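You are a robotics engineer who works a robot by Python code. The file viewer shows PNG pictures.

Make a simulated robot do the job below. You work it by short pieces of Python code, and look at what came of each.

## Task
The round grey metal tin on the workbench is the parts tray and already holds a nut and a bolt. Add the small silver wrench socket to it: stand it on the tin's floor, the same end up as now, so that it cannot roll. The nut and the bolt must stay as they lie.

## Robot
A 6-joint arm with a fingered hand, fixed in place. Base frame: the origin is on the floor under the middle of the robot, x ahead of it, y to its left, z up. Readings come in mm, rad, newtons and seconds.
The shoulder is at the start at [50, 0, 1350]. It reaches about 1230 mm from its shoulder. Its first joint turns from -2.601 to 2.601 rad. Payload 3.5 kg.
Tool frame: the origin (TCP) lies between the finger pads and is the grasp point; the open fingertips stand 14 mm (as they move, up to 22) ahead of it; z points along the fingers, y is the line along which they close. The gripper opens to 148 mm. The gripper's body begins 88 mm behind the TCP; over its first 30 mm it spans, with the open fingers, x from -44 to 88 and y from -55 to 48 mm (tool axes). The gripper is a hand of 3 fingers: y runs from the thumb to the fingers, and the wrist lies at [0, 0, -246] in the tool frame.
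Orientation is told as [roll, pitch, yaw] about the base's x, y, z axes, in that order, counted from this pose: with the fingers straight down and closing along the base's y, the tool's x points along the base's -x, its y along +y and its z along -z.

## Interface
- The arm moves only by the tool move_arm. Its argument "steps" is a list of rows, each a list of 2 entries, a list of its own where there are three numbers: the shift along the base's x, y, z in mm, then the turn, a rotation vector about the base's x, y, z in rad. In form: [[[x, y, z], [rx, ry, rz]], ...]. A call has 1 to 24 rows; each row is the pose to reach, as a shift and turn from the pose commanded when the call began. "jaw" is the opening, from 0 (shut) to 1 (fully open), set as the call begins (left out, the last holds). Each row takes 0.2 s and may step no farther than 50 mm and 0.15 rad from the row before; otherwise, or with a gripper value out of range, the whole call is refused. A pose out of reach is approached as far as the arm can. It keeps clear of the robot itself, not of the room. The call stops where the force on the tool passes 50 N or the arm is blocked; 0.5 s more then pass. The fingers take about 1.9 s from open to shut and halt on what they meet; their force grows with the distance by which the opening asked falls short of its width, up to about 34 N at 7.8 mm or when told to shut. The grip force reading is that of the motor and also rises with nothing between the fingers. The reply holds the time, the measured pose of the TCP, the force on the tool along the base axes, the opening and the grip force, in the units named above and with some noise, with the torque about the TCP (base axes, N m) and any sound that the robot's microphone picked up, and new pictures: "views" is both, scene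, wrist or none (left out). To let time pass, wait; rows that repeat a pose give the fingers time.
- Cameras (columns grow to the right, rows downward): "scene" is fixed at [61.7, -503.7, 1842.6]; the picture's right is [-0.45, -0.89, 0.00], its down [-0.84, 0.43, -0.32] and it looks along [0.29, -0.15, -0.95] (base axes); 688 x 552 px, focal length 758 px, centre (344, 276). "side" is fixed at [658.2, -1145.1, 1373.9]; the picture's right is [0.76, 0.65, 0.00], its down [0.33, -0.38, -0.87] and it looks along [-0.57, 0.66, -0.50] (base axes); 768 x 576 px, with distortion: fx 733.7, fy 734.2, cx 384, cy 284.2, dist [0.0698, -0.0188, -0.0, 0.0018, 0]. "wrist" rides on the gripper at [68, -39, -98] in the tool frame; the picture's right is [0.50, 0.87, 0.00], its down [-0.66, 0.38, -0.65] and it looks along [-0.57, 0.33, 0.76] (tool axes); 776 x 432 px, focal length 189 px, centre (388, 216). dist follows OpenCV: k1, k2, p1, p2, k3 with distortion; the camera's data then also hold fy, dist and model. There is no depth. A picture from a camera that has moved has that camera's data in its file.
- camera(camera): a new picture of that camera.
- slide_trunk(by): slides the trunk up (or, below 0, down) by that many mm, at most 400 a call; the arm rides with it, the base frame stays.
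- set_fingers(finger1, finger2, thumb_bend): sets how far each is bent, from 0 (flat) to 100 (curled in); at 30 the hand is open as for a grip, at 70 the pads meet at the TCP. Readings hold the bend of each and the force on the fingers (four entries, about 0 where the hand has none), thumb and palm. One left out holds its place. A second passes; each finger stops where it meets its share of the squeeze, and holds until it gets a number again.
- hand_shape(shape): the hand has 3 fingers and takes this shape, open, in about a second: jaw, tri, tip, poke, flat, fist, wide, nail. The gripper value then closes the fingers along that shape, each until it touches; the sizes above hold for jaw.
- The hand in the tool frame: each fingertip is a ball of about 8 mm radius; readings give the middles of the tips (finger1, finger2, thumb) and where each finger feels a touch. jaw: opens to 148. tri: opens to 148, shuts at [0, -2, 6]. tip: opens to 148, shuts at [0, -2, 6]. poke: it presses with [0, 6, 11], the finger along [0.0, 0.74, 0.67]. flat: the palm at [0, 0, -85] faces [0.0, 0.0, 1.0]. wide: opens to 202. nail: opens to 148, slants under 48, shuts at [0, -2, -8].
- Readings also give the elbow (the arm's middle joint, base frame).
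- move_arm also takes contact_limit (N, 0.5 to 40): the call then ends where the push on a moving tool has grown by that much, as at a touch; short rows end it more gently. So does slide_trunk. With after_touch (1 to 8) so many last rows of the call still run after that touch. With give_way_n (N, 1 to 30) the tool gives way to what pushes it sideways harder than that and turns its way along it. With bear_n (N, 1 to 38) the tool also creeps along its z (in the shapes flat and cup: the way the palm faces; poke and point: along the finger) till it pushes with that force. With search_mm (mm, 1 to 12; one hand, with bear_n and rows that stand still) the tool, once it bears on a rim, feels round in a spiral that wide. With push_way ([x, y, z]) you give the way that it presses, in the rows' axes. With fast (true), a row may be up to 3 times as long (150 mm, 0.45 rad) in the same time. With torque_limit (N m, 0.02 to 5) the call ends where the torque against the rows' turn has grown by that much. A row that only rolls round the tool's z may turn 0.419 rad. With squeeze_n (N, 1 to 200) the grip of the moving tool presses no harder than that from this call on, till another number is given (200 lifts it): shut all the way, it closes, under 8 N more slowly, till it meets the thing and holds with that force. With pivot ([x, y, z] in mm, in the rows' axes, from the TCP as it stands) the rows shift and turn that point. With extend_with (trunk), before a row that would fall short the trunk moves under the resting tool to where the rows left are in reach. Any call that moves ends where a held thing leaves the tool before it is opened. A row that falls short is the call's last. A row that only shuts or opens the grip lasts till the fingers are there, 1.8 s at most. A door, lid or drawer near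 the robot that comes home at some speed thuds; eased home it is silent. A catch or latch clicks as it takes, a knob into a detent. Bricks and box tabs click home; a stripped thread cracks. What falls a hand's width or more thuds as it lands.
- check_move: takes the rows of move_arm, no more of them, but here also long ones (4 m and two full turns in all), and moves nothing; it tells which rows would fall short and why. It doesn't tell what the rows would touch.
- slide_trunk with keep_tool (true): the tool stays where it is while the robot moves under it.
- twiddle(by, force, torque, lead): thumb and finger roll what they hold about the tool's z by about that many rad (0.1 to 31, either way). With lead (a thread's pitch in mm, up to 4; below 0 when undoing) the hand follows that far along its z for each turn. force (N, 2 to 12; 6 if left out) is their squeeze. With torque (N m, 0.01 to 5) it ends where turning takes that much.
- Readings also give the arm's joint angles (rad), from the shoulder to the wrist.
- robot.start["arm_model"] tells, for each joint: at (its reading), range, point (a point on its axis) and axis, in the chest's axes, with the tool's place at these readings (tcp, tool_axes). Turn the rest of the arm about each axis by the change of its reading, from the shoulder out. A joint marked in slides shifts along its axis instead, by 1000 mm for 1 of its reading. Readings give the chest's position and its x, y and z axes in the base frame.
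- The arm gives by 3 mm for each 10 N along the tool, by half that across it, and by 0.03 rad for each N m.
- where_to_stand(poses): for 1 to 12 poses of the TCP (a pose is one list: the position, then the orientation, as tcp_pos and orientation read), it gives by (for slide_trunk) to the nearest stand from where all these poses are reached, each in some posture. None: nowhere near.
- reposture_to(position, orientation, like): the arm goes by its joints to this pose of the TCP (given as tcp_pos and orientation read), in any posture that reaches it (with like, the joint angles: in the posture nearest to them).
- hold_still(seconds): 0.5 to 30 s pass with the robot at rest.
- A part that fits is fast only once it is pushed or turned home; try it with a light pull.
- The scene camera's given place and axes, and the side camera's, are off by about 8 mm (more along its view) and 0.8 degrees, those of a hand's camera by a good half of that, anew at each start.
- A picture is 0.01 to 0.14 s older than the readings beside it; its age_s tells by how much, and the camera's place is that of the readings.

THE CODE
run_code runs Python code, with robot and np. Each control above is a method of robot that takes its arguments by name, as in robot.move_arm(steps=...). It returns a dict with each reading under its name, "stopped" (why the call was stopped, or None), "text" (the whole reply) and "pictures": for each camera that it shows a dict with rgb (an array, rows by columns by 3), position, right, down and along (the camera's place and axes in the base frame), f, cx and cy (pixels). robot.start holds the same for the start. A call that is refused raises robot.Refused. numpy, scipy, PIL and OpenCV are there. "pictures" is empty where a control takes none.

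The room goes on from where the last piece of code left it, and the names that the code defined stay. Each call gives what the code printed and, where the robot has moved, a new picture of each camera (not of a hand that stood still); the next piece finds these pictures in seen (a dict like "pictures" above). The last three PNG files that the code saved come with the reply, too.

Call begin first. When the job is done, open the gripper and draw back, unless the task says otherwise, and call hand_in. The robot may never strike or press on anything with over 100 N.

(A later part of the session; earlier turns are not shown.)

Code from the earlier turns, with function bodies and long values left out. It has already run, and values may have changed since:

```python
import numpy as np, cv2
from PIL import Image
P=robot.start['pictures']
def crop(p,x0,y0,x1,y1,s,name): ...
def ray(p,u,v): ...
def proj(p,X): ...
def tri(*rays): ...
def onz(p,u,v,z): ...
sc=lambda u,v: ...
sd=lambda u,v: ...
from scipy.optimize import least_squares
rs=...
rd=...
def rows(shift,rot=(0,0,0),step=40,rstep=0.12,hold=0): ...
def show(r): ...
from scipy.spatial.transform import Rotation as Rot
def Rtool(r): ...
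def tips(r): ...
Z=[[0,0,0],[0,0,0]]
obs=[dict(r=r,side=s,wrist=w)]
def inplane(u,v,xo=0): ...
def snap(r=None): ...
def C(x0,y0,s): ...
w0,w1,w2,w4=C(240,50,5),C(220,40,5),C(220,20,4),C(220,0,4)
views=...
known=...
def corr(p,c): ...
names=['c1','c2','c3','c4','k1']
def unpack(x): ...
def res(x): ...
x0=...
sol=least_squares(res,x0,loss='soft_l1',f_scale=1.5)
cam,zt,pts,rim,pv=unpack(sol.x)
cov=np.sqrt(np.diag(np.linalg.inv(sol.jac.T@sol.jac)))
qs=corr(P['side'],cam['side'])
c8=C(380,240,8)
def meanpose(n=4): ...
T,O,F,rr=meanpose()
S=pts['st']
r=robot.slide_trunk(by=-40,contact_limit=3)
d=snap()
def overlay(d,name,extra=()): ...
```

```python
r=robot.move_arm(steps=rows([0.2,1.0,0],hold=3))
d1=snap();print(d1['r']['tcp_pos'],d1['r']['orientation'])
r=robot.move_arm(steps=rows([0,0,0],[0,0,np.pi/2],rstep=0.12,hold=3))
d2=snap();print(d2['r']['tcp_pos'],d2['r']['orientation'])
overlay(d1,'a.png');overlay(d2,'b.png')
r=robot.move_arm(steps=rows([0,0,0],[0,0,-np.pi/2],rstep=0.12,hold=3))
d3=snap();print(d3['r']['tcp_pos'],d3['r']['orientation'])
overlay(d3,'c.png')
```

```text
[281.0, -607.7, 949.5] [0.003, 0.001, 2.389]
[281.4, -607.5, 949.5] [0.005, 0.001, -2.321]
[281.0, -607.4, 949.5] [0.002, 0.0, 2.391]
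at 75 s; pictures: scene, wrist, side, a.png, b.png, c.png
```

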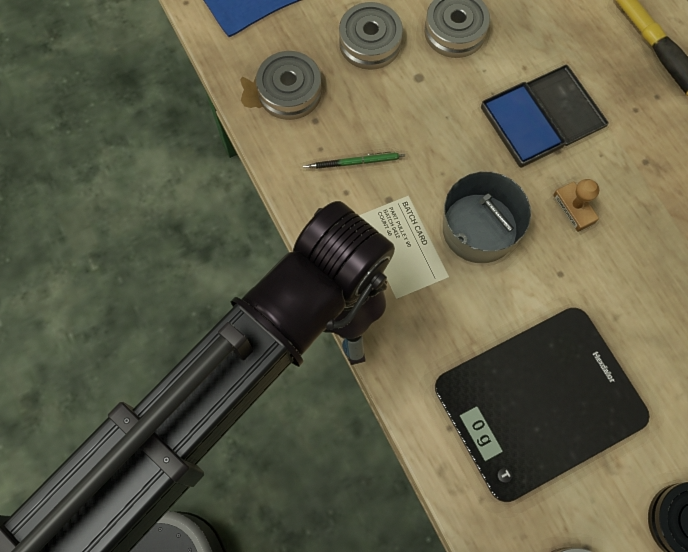

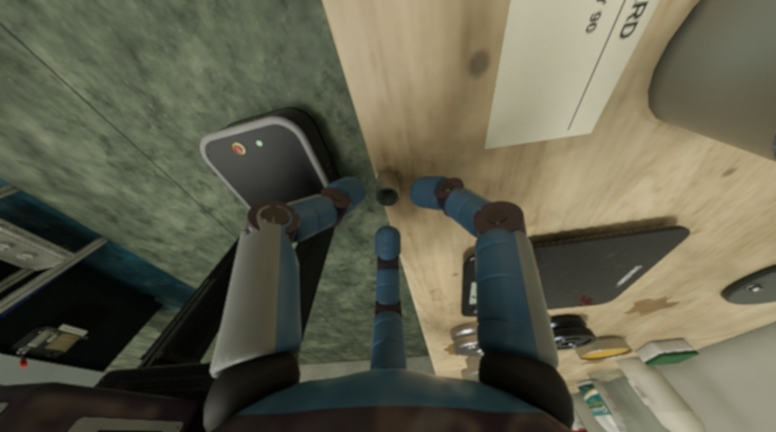

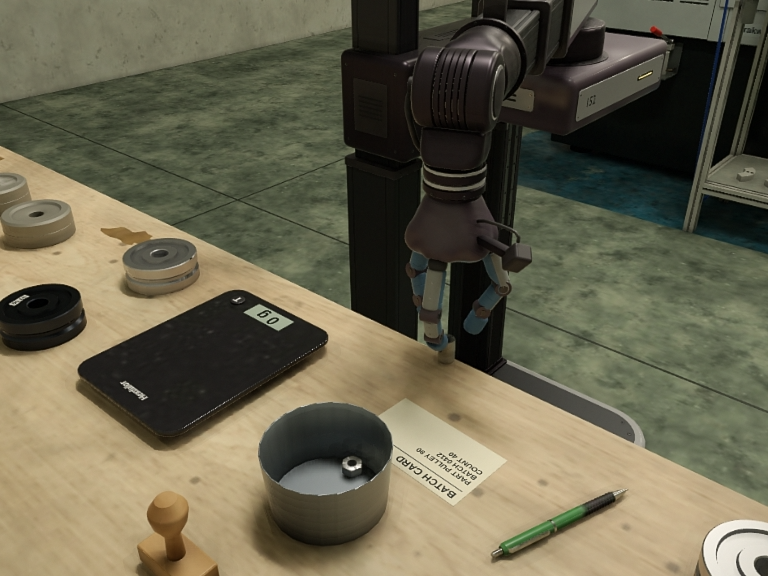

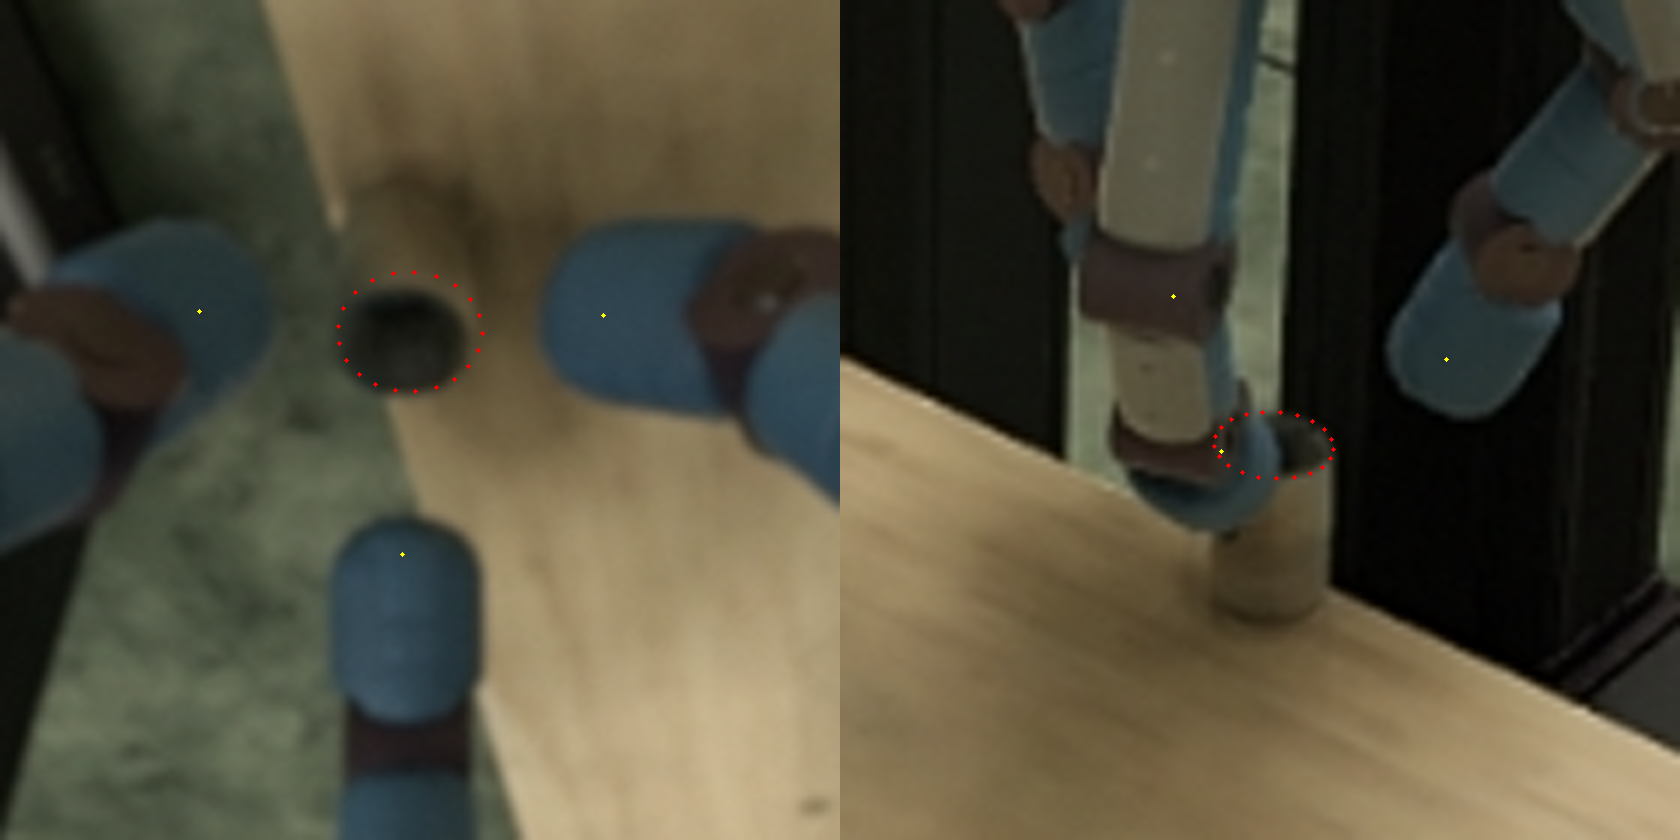

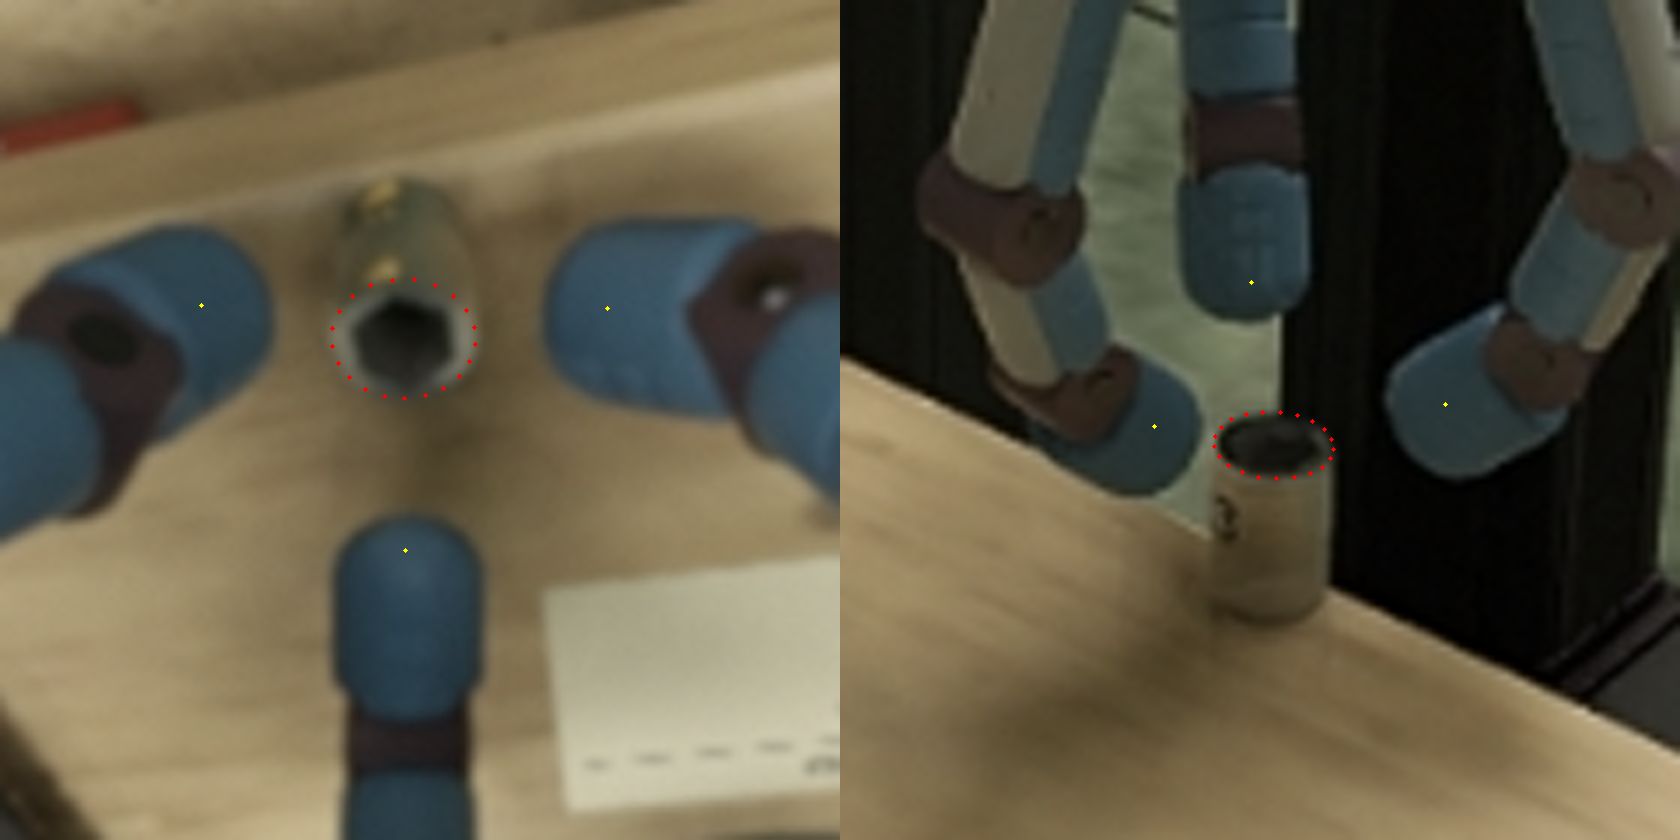

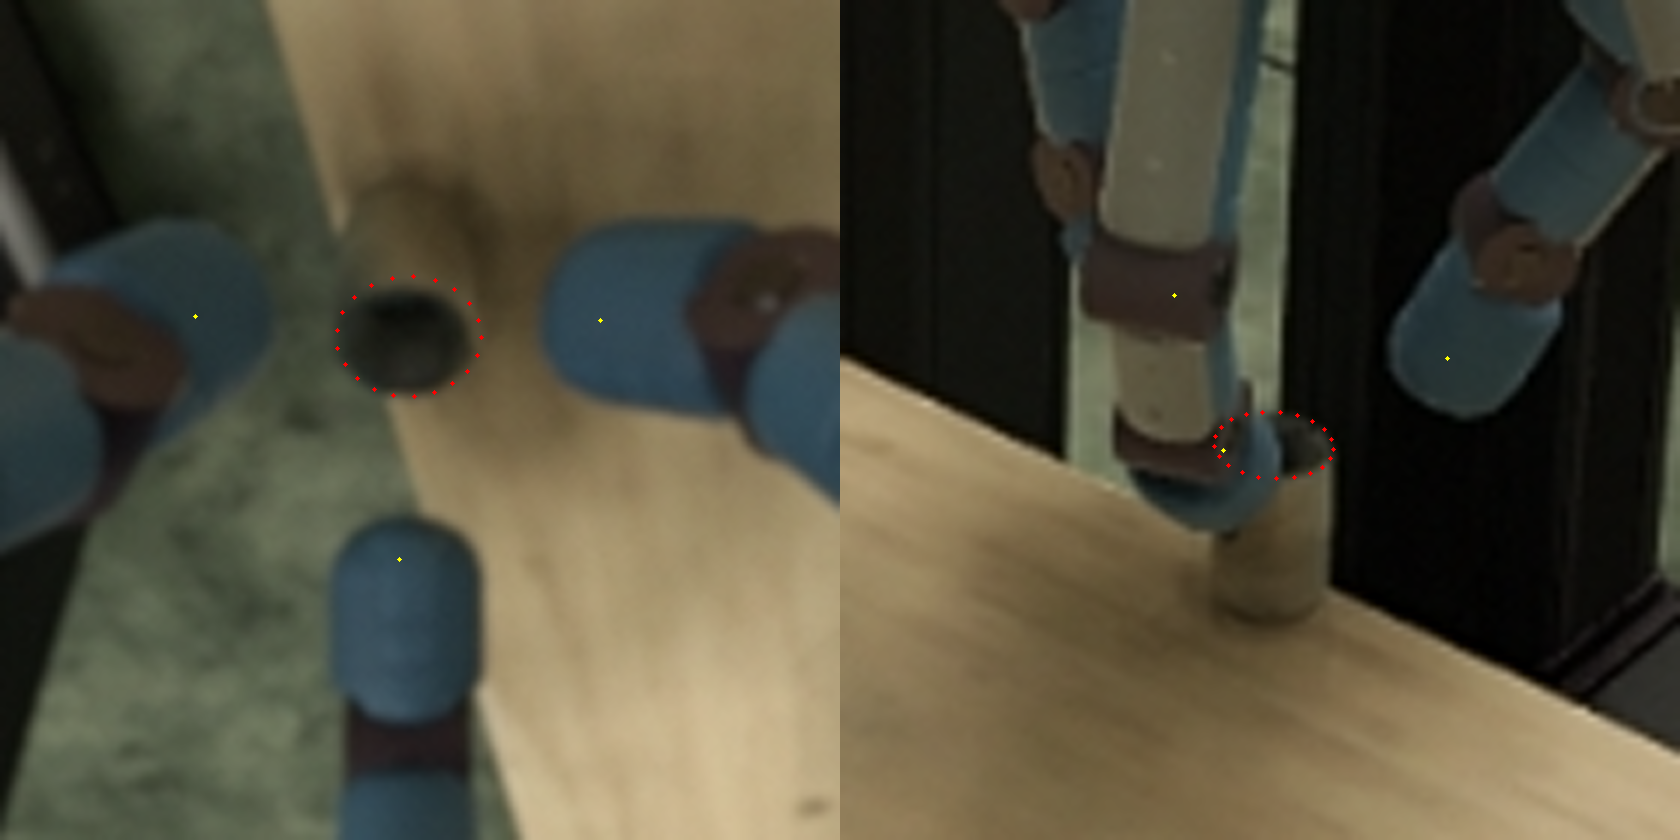

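```python
r=robot.move_arm(steps=rows([0,0,0],[0,0,np.pi/2],rstep=0.12,hold=3))
r=robot.slide_trunk(by=-19,contact_limit=2);print(r['stopped'])
d=snap();show(d['r']);overlay(d,'a.png')
```

```text
None
stopped None
time 80.3
tcp_pos [281.8, -607.1, 930.9]
orientation [0.003, 0.004, -2.325]
force [0.5, 0.7, -0.1]
wrist_torque [-0.03, 0.04, -0.01]
opening 35.4
grasp_force 0.1
bend [60.0, 61.0, 60.0]
finger forces [0.0, 0.1, 0.0, 0.1, 0.0, 0.0]
fingertips [[22.0, 13.1, 5.5], [-22.2, 13.0, 6.4], [-0.5, -25.5, 6.4]]
joint angles [1.21, 0.0, 0.105, 0.105, 0.003, -1.569, -0.456]
chest position [1.2, 0.2, 1176.8]
at 80 s; pictures: scene, wrist, side, a.png
```

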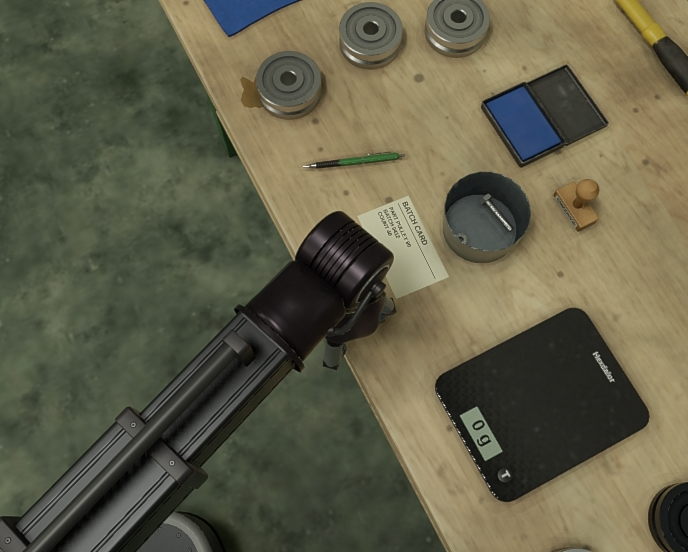

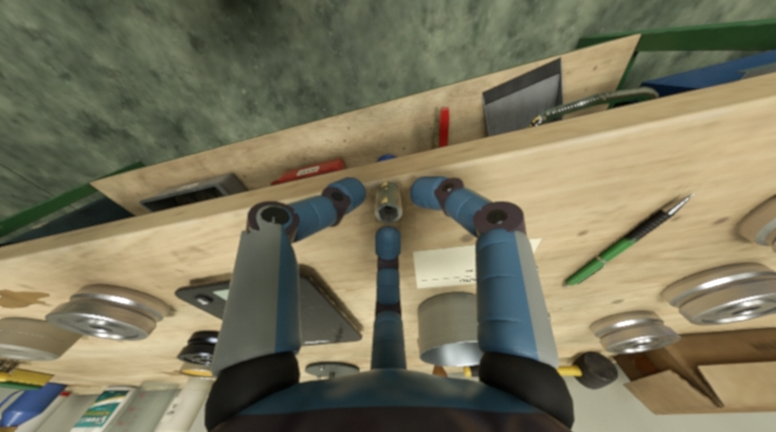

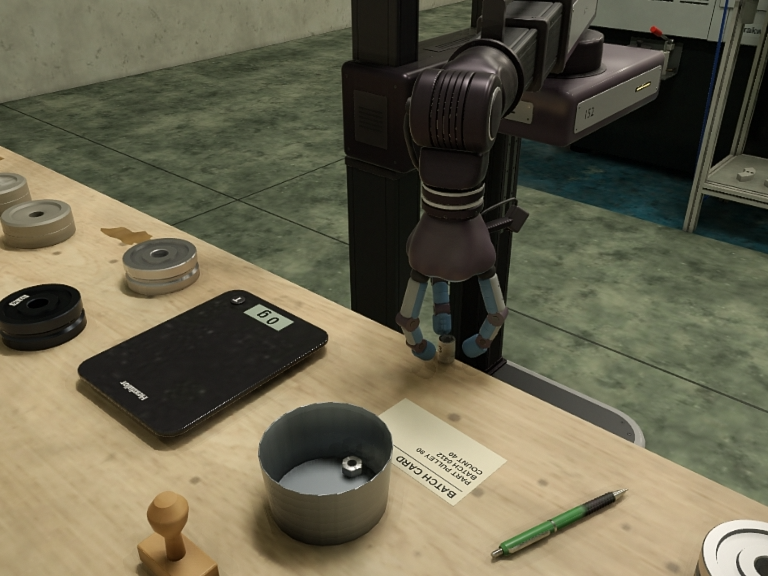

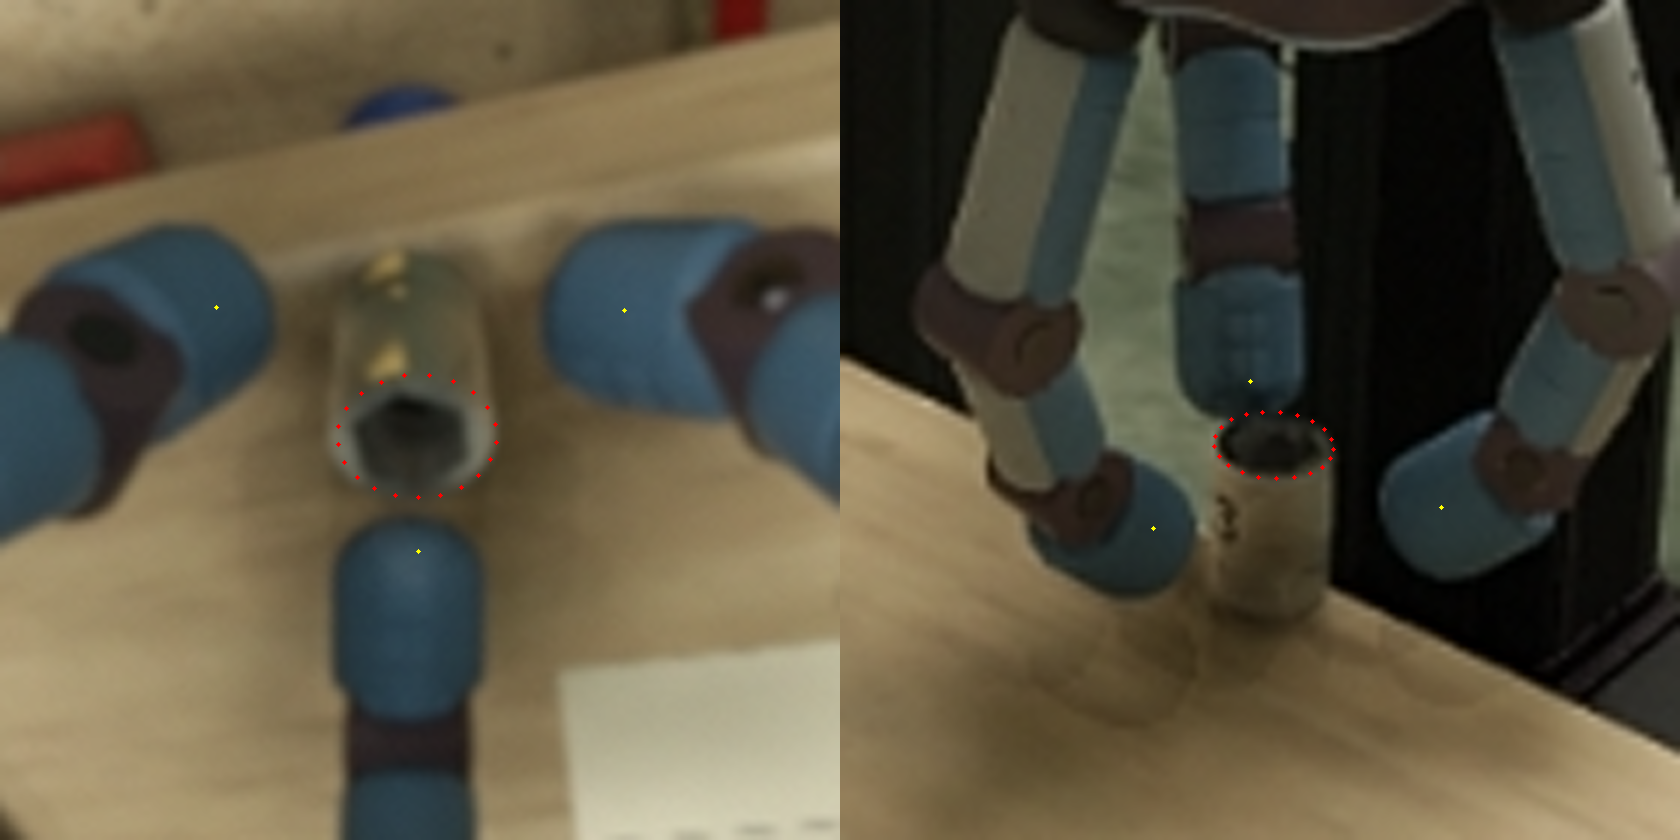

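```python
r=robot.move_arm(steps=rows([-0.3,-0.4,-1],hold=6),jaw=24/148,squeeze_n=6)
d=snap();show(d['r']);overlay(d,'a.png')
```

```text
stopped None
time 82.5
tcp_pos [281.8, -607.1, 930.9]
orientation [0.003, 0.004, -2.325]
force [0.2, -0.6, 0.5]
wrist_torque [0.01, 0.0, -0.01]
opening 23.7
grasp_force 0.0
bend [64.0, 64.0, 64.0]
finger forces [0.0, 0.1, 0.0, 0.0, 0.0, 0.1]
fingertips [[17.3, 10.8, 5.4], [-17.1, 10.0, 7.0], [0.1, -19.9, 6.1]]
joint angles [1.21, 0.0, 0.105, 0.105, 0.003, -1.569, -0.456]
chest position [1.2, 0.2, 1176.8]
at 82 s; pictures: scene, wrist, side, a.png
```

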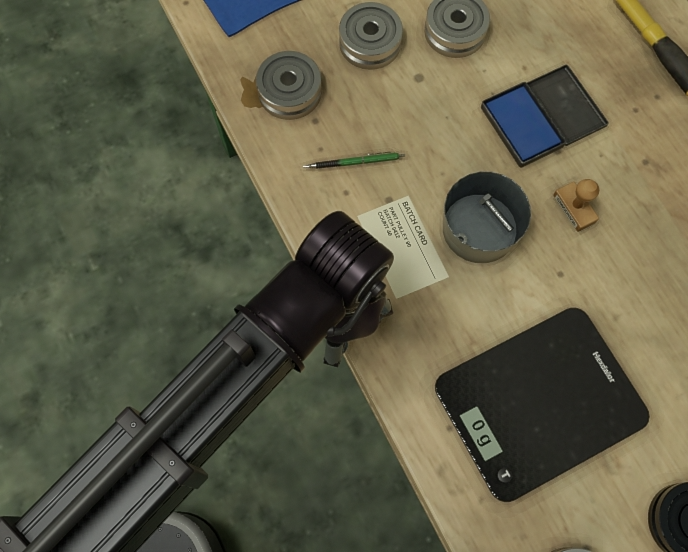

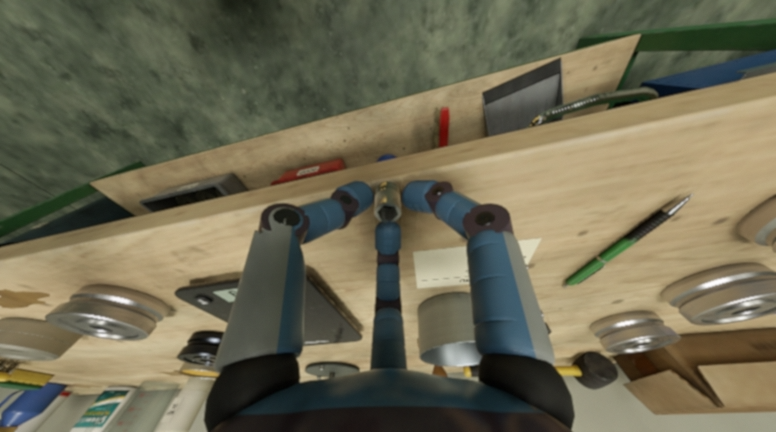

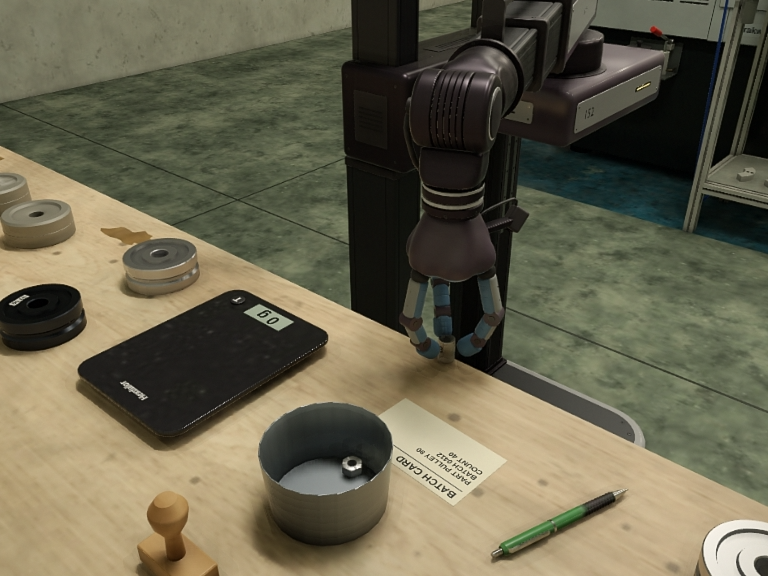

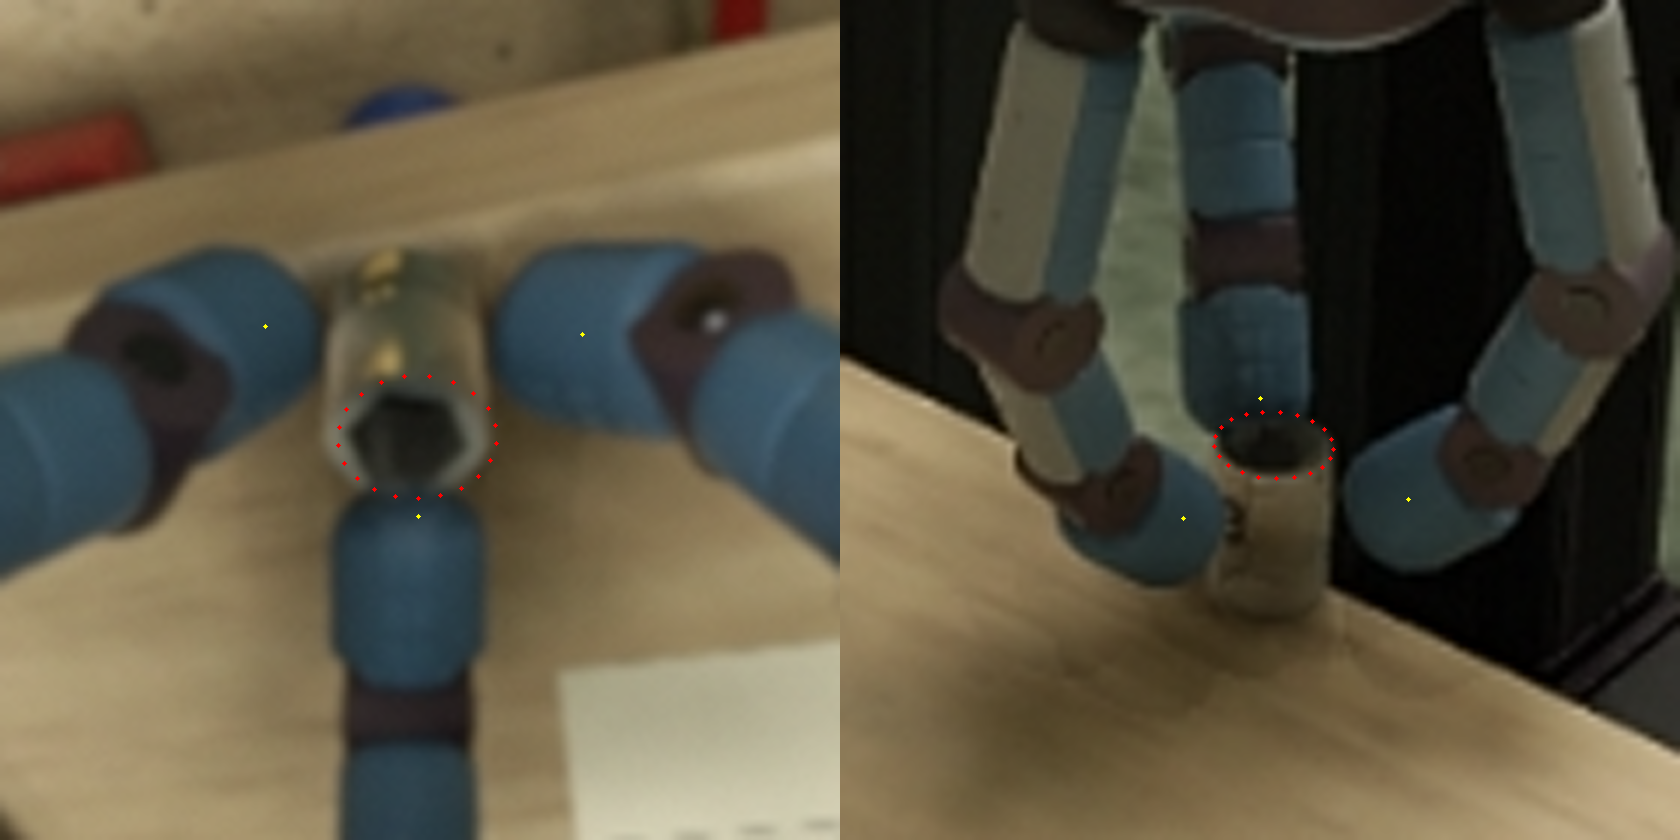

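```python
r=robot.move_arm(steps=[Z]*10,jaw=0,squeeze_n=6);print(r['text'])
d=snap();show(d['r']);overlay(d,'a.png');dg=d
```

```text
time: 85.4
tcp_pos: [281.8, -607.1, 930.8]
orientation: [0.003, 0.004, -2.325]
force: [-0.3, 0.2, -0.3]
mean force: [0.19, 0.07, 0.21]
wrist_torque: [0.03, 0.0, 0.02]
opening: 13.8
grasp_force: 5.9
shape: tip
bend: [67.0, 67.0, 66.0]
finger forces: [5.0, 5.1, 0.0, 0.0, 5.3, 0.0]
fingertips: [[12.8, 7.4, 5.5], [-12.7, 6.6, 6.0], [0.4, -13.8, 6.0]]
touch: [[8.1, 4.2, 5.4], [-7.2, 4.9, 5.9], [-0.9, -7.9, 5.9]]
joint angles: [1.21, 0.0, 0.105, 0.105, 0.003, -1.569, -0.456]
elbow: [243.5, -515.7, 1176.3]
joints allow a turn about the tool's z of: [3.316, -2.443]
trunk travel left (down, up): [-691.0, 279.0]
chest position: [1.2, 0.2, 1176.8]
chest axes: [[1.0, 0.0, 0.0], [0.0, 1.0, 0.0001], [0.0, -0.0001, 1.0]]
stopped None
time 85.9
tcp_pos [281.8, -607.1, 930.8]
orientation [0.003, 0.004, -2.325]
force [0.0, -0.3, 0.0]
wrist_torque [0.0, 0.01, 0.04]
opening 13.8
grasp_force 6.4
bend [67.0, 67.0, 66.0]
finger forces [5.0, 5.1, 0.0, 0.1, 5.2, 0.0]
fingertips [[12.8, 7.4, 5.5], [-12.7, 6.6, 6.0], [0.4, -13.8, 6.0]]
joint angles [1.21, 0.0, 0.105, 0.105, 0.003, -1.569, -0.456]
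chest position [1.2, 0.2, 1176.8]
at 86 s; pictures: scene, wrist, side, a.png
```

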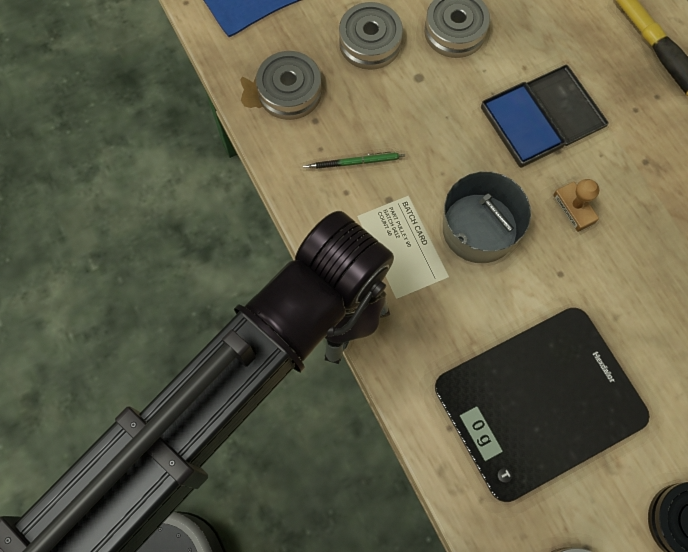

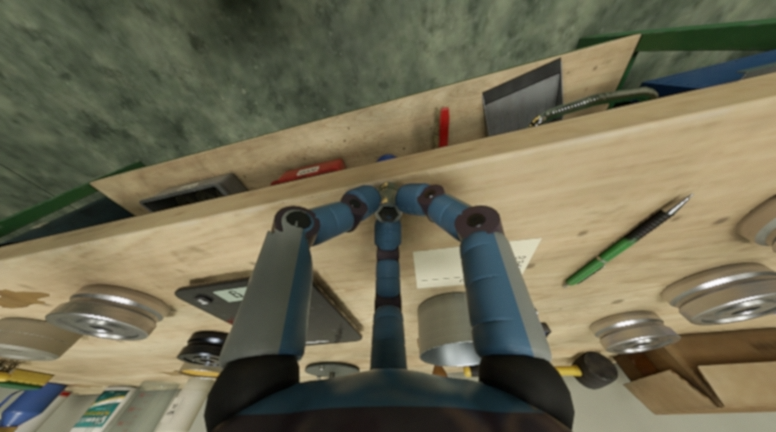

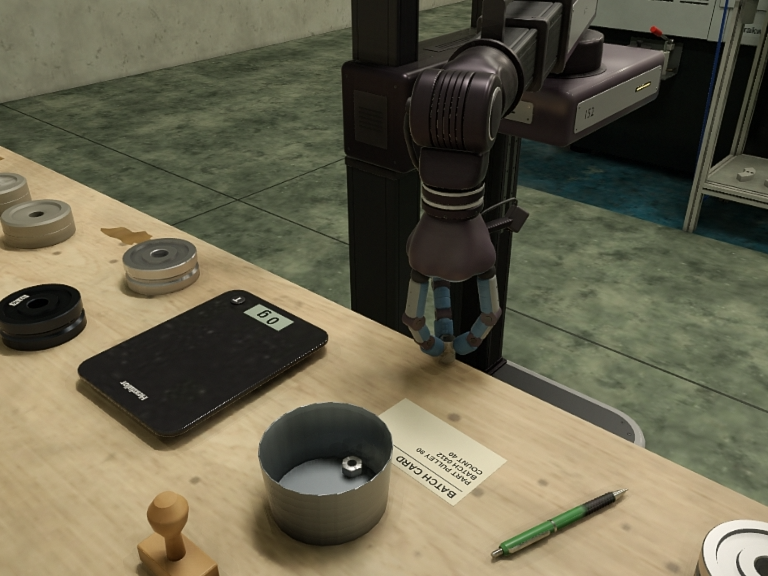

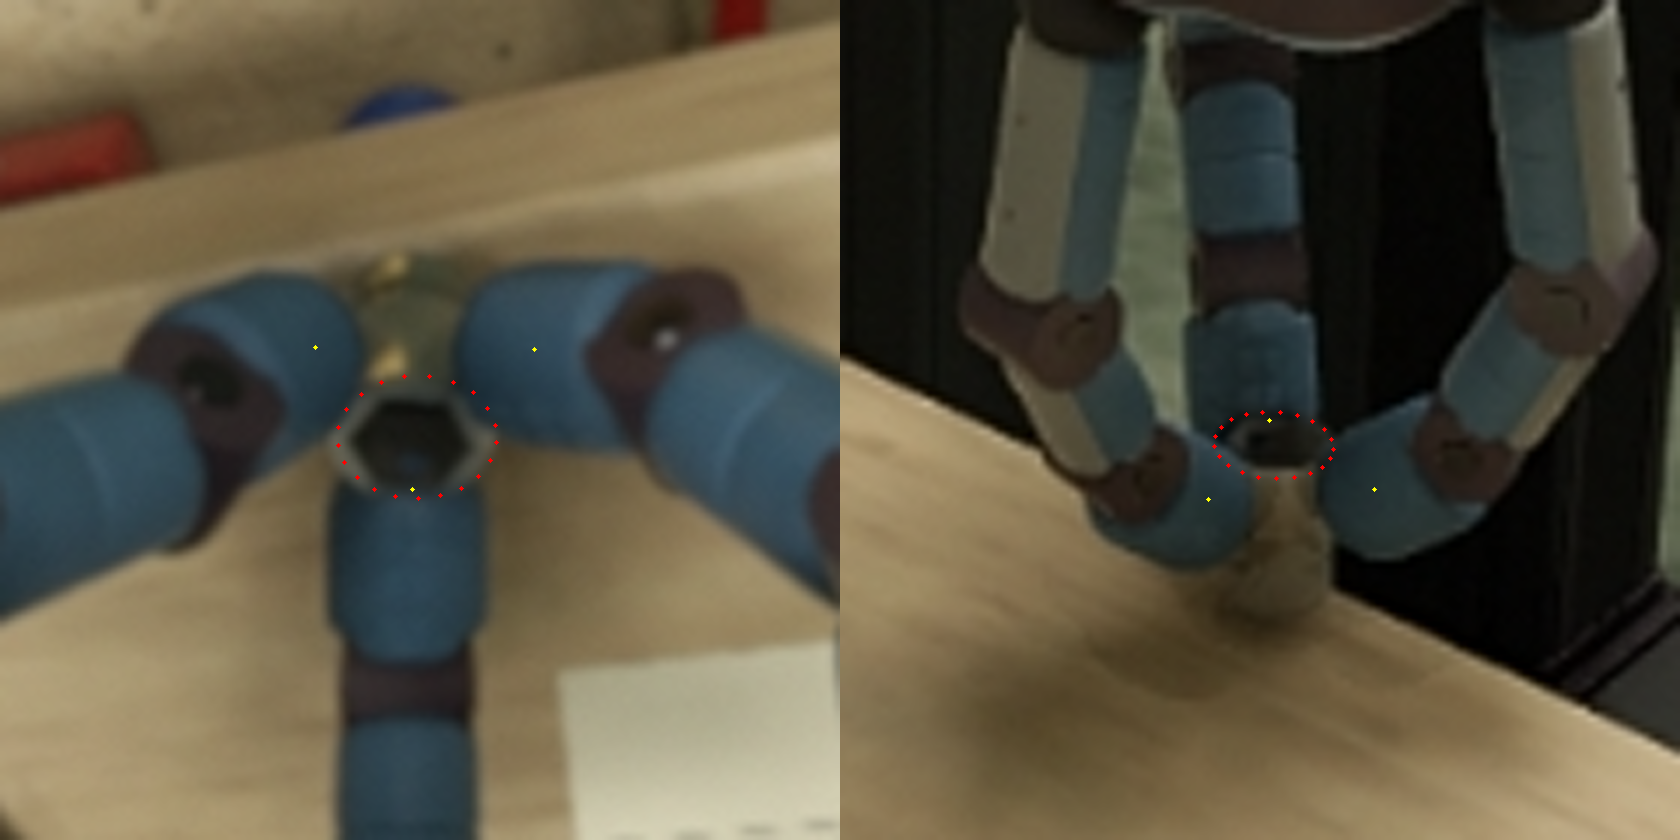

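```python
r=robot.slide_trunk(by=12,contact_limit=10);print(r['stopped'])
d=snap();show(d['r']);overlay(d,'a.png')
```

```text
None
stopped None
time 87.7
tcp_pos [281.0, -609.2, 941.0]
orientation [0.003, 0.004, -2.325]
force [0.8, 0.5, -0.6]
wrist_torque [0.01, 0.0, 0.01]
opening 14.5
grasp_force 5.4
bend [67.0, 67.0, 66.0]
finger forces [5.0, 5.1, 0.0, 0.1, 4.9, 0.0]
fingertips [[12.2, 7.2, 5.2], [-12.7, 7.4, 6.5], [0.4, -13.8, 6.0]]
joint angles [1.21, 0.0, 0.105, 0.105, 0.003, -1.569, -0.456]
chest position [-0.4, -1.0, 1186.9]
at 88 s; pictures: scene, wrist, side, a.png
```

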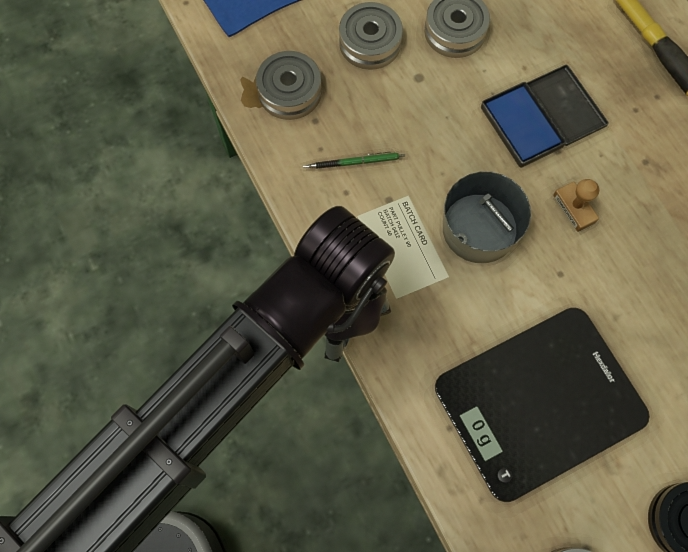

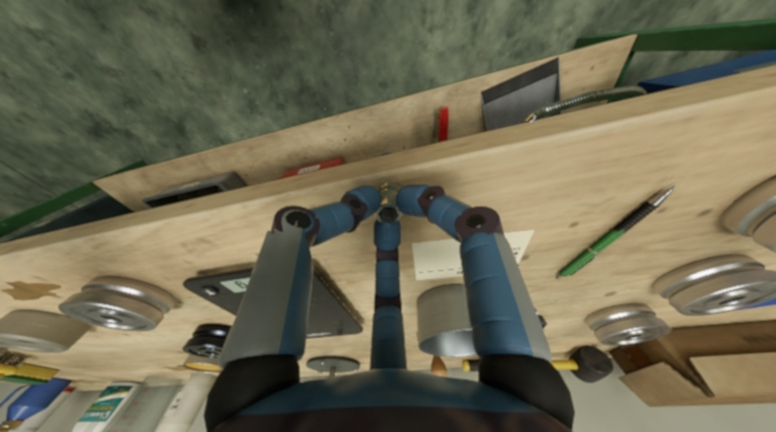

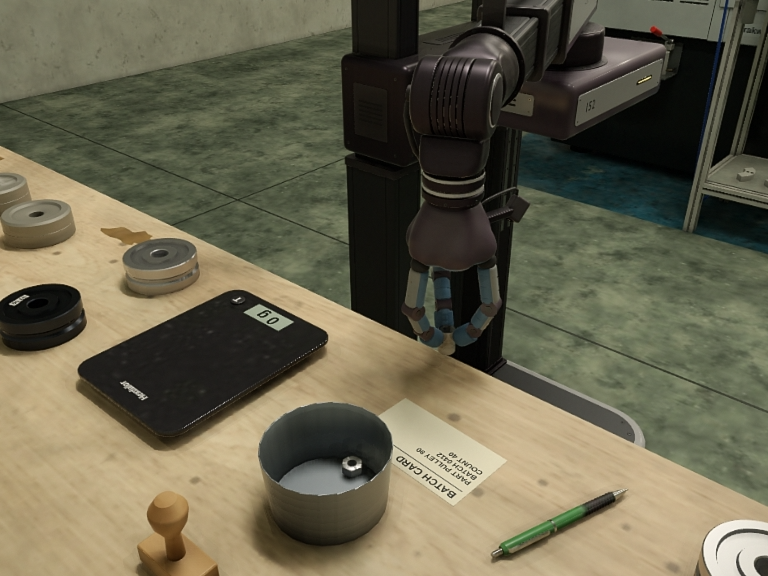

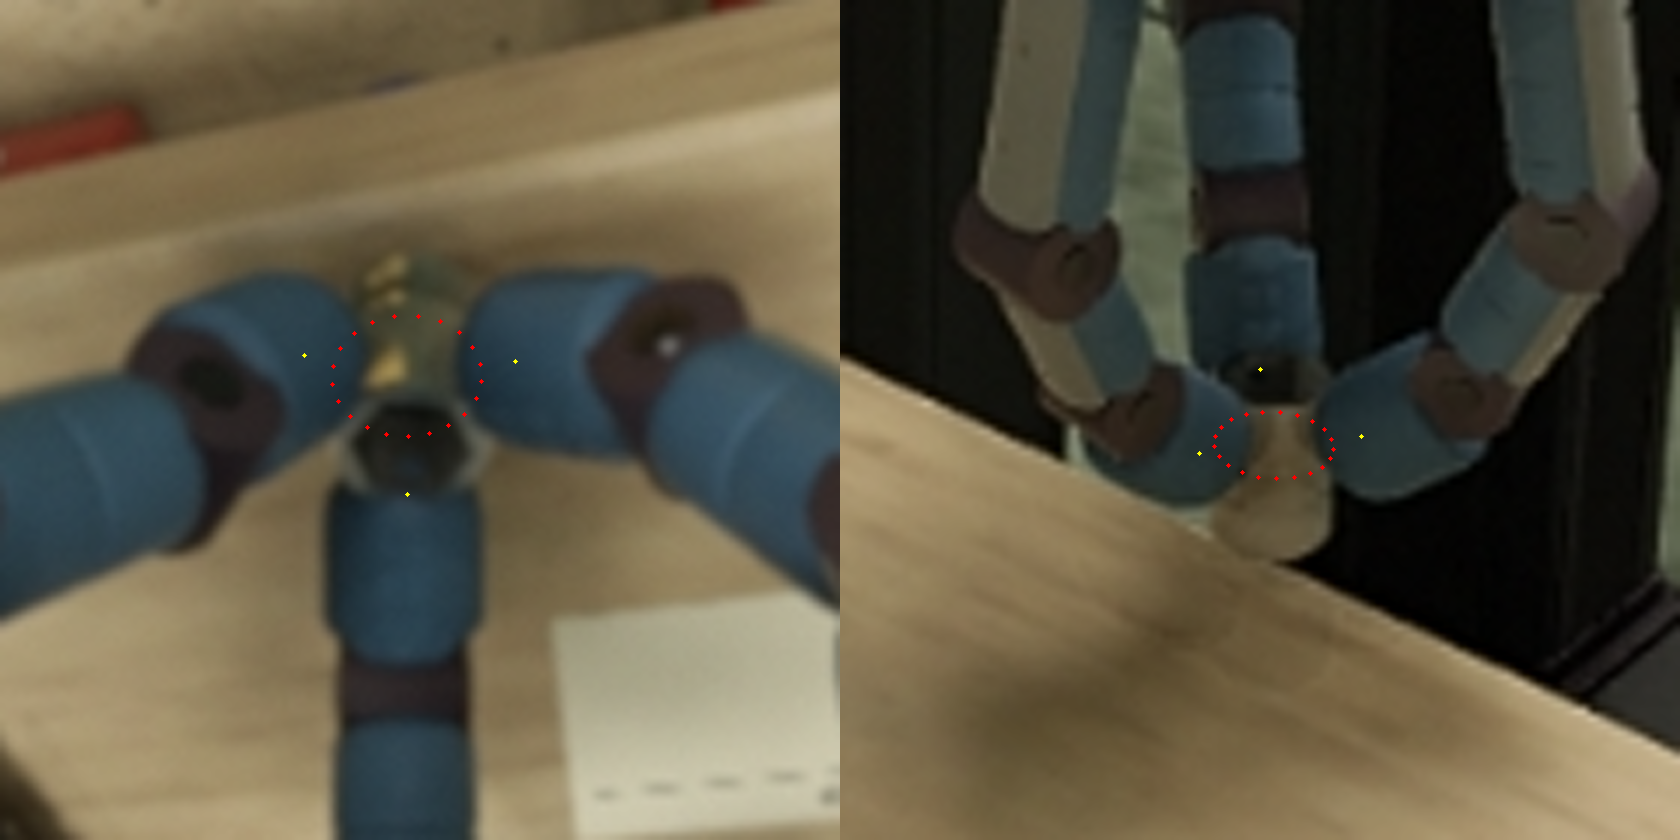

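```python
r=robot.move_arm(steps=rows([6,-30,0],step=6,hold=1));print(r['stopped'],r['tcp_pos'])
r=robot.slide_trunk(by=72,contact_limit=10);print(r['stopped'],r['tcp_pos'],r['finger forces'])
T=np.array(r['tcp_pos'])
assert T[2]>1005
r=robot.move_arm(steps=rows([rim[0]-T[0],rim[1]-T[1],0],step=10,hold=2));print(r['stopped'])
d=snap();show(d['r'])
def overlay2(d,name):
    out=[]
    for k,box,s_ in (('wrist',(288,80,488,290),4),('side',(240,340,440,550),4)):
        q=corr(d[k],cam[k]);x0,y0,x1,y1=box
        im=cv2.resize(d[k]['rgb'][y0:y1,x0:x1],None,fx=s_,fy=s_,interpolation=cv2.INTER_CUBIC).copy()
        def dot(X,col):
            u=(proj(q,X)-[x0,y0])*s_;cv2.circle(im,(int(u[0]),int(u[1])),2,col,-1)
        for a in np.arange(0,6.28,0.2):
            dot(rim[:3]+rim[3]*np.array([np.cos(a),np.sin(a),0]),(255,0,0))
        dot(pts['nut'],(0,255,0));dot([rim[0],rim[1],905],(0,255,255))
        out.append(im)
    Image.fromarray(np.hstack(out)).save(name)
overlay2(d,'a.png')
```

```text
None [288.2, -638.6, 942.6]
None [287.4, -638.7, 1013.0] [4.7, 4.9, 0.0, 0.0, 5.1, 0.0]
stopped in row 7: the held thing left the tool; the commanded pose is now the measured one
stopped None
time 96.7
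tcp_pos [295.2, -682.9, 1014.6]
orientation [0.003, 0.004, -2.325]
force [-0.7, 0.3, 0.0]
wrist_torque [-0.05, 0.01, 0.03]
opening 0.0
grasp_force 6.4
bend [70.0, 70.0, 70.0]
finger forces [0.1, 0.1, 0.1, 0.0, 0.1, 0.1]
fingertips [[6.4, 4.8, 6.1], [-7.0, 4.1, 6.4], [0.0, -7.5, 6.2]]
joint angles [1.227, 0.0, 0.143, 0.143, 0.003, -1.569, -0.473]
chest position [-1.6, 0.4, 1259.9]
at 97 s; pictures: scene, wrist, side, a.png
```

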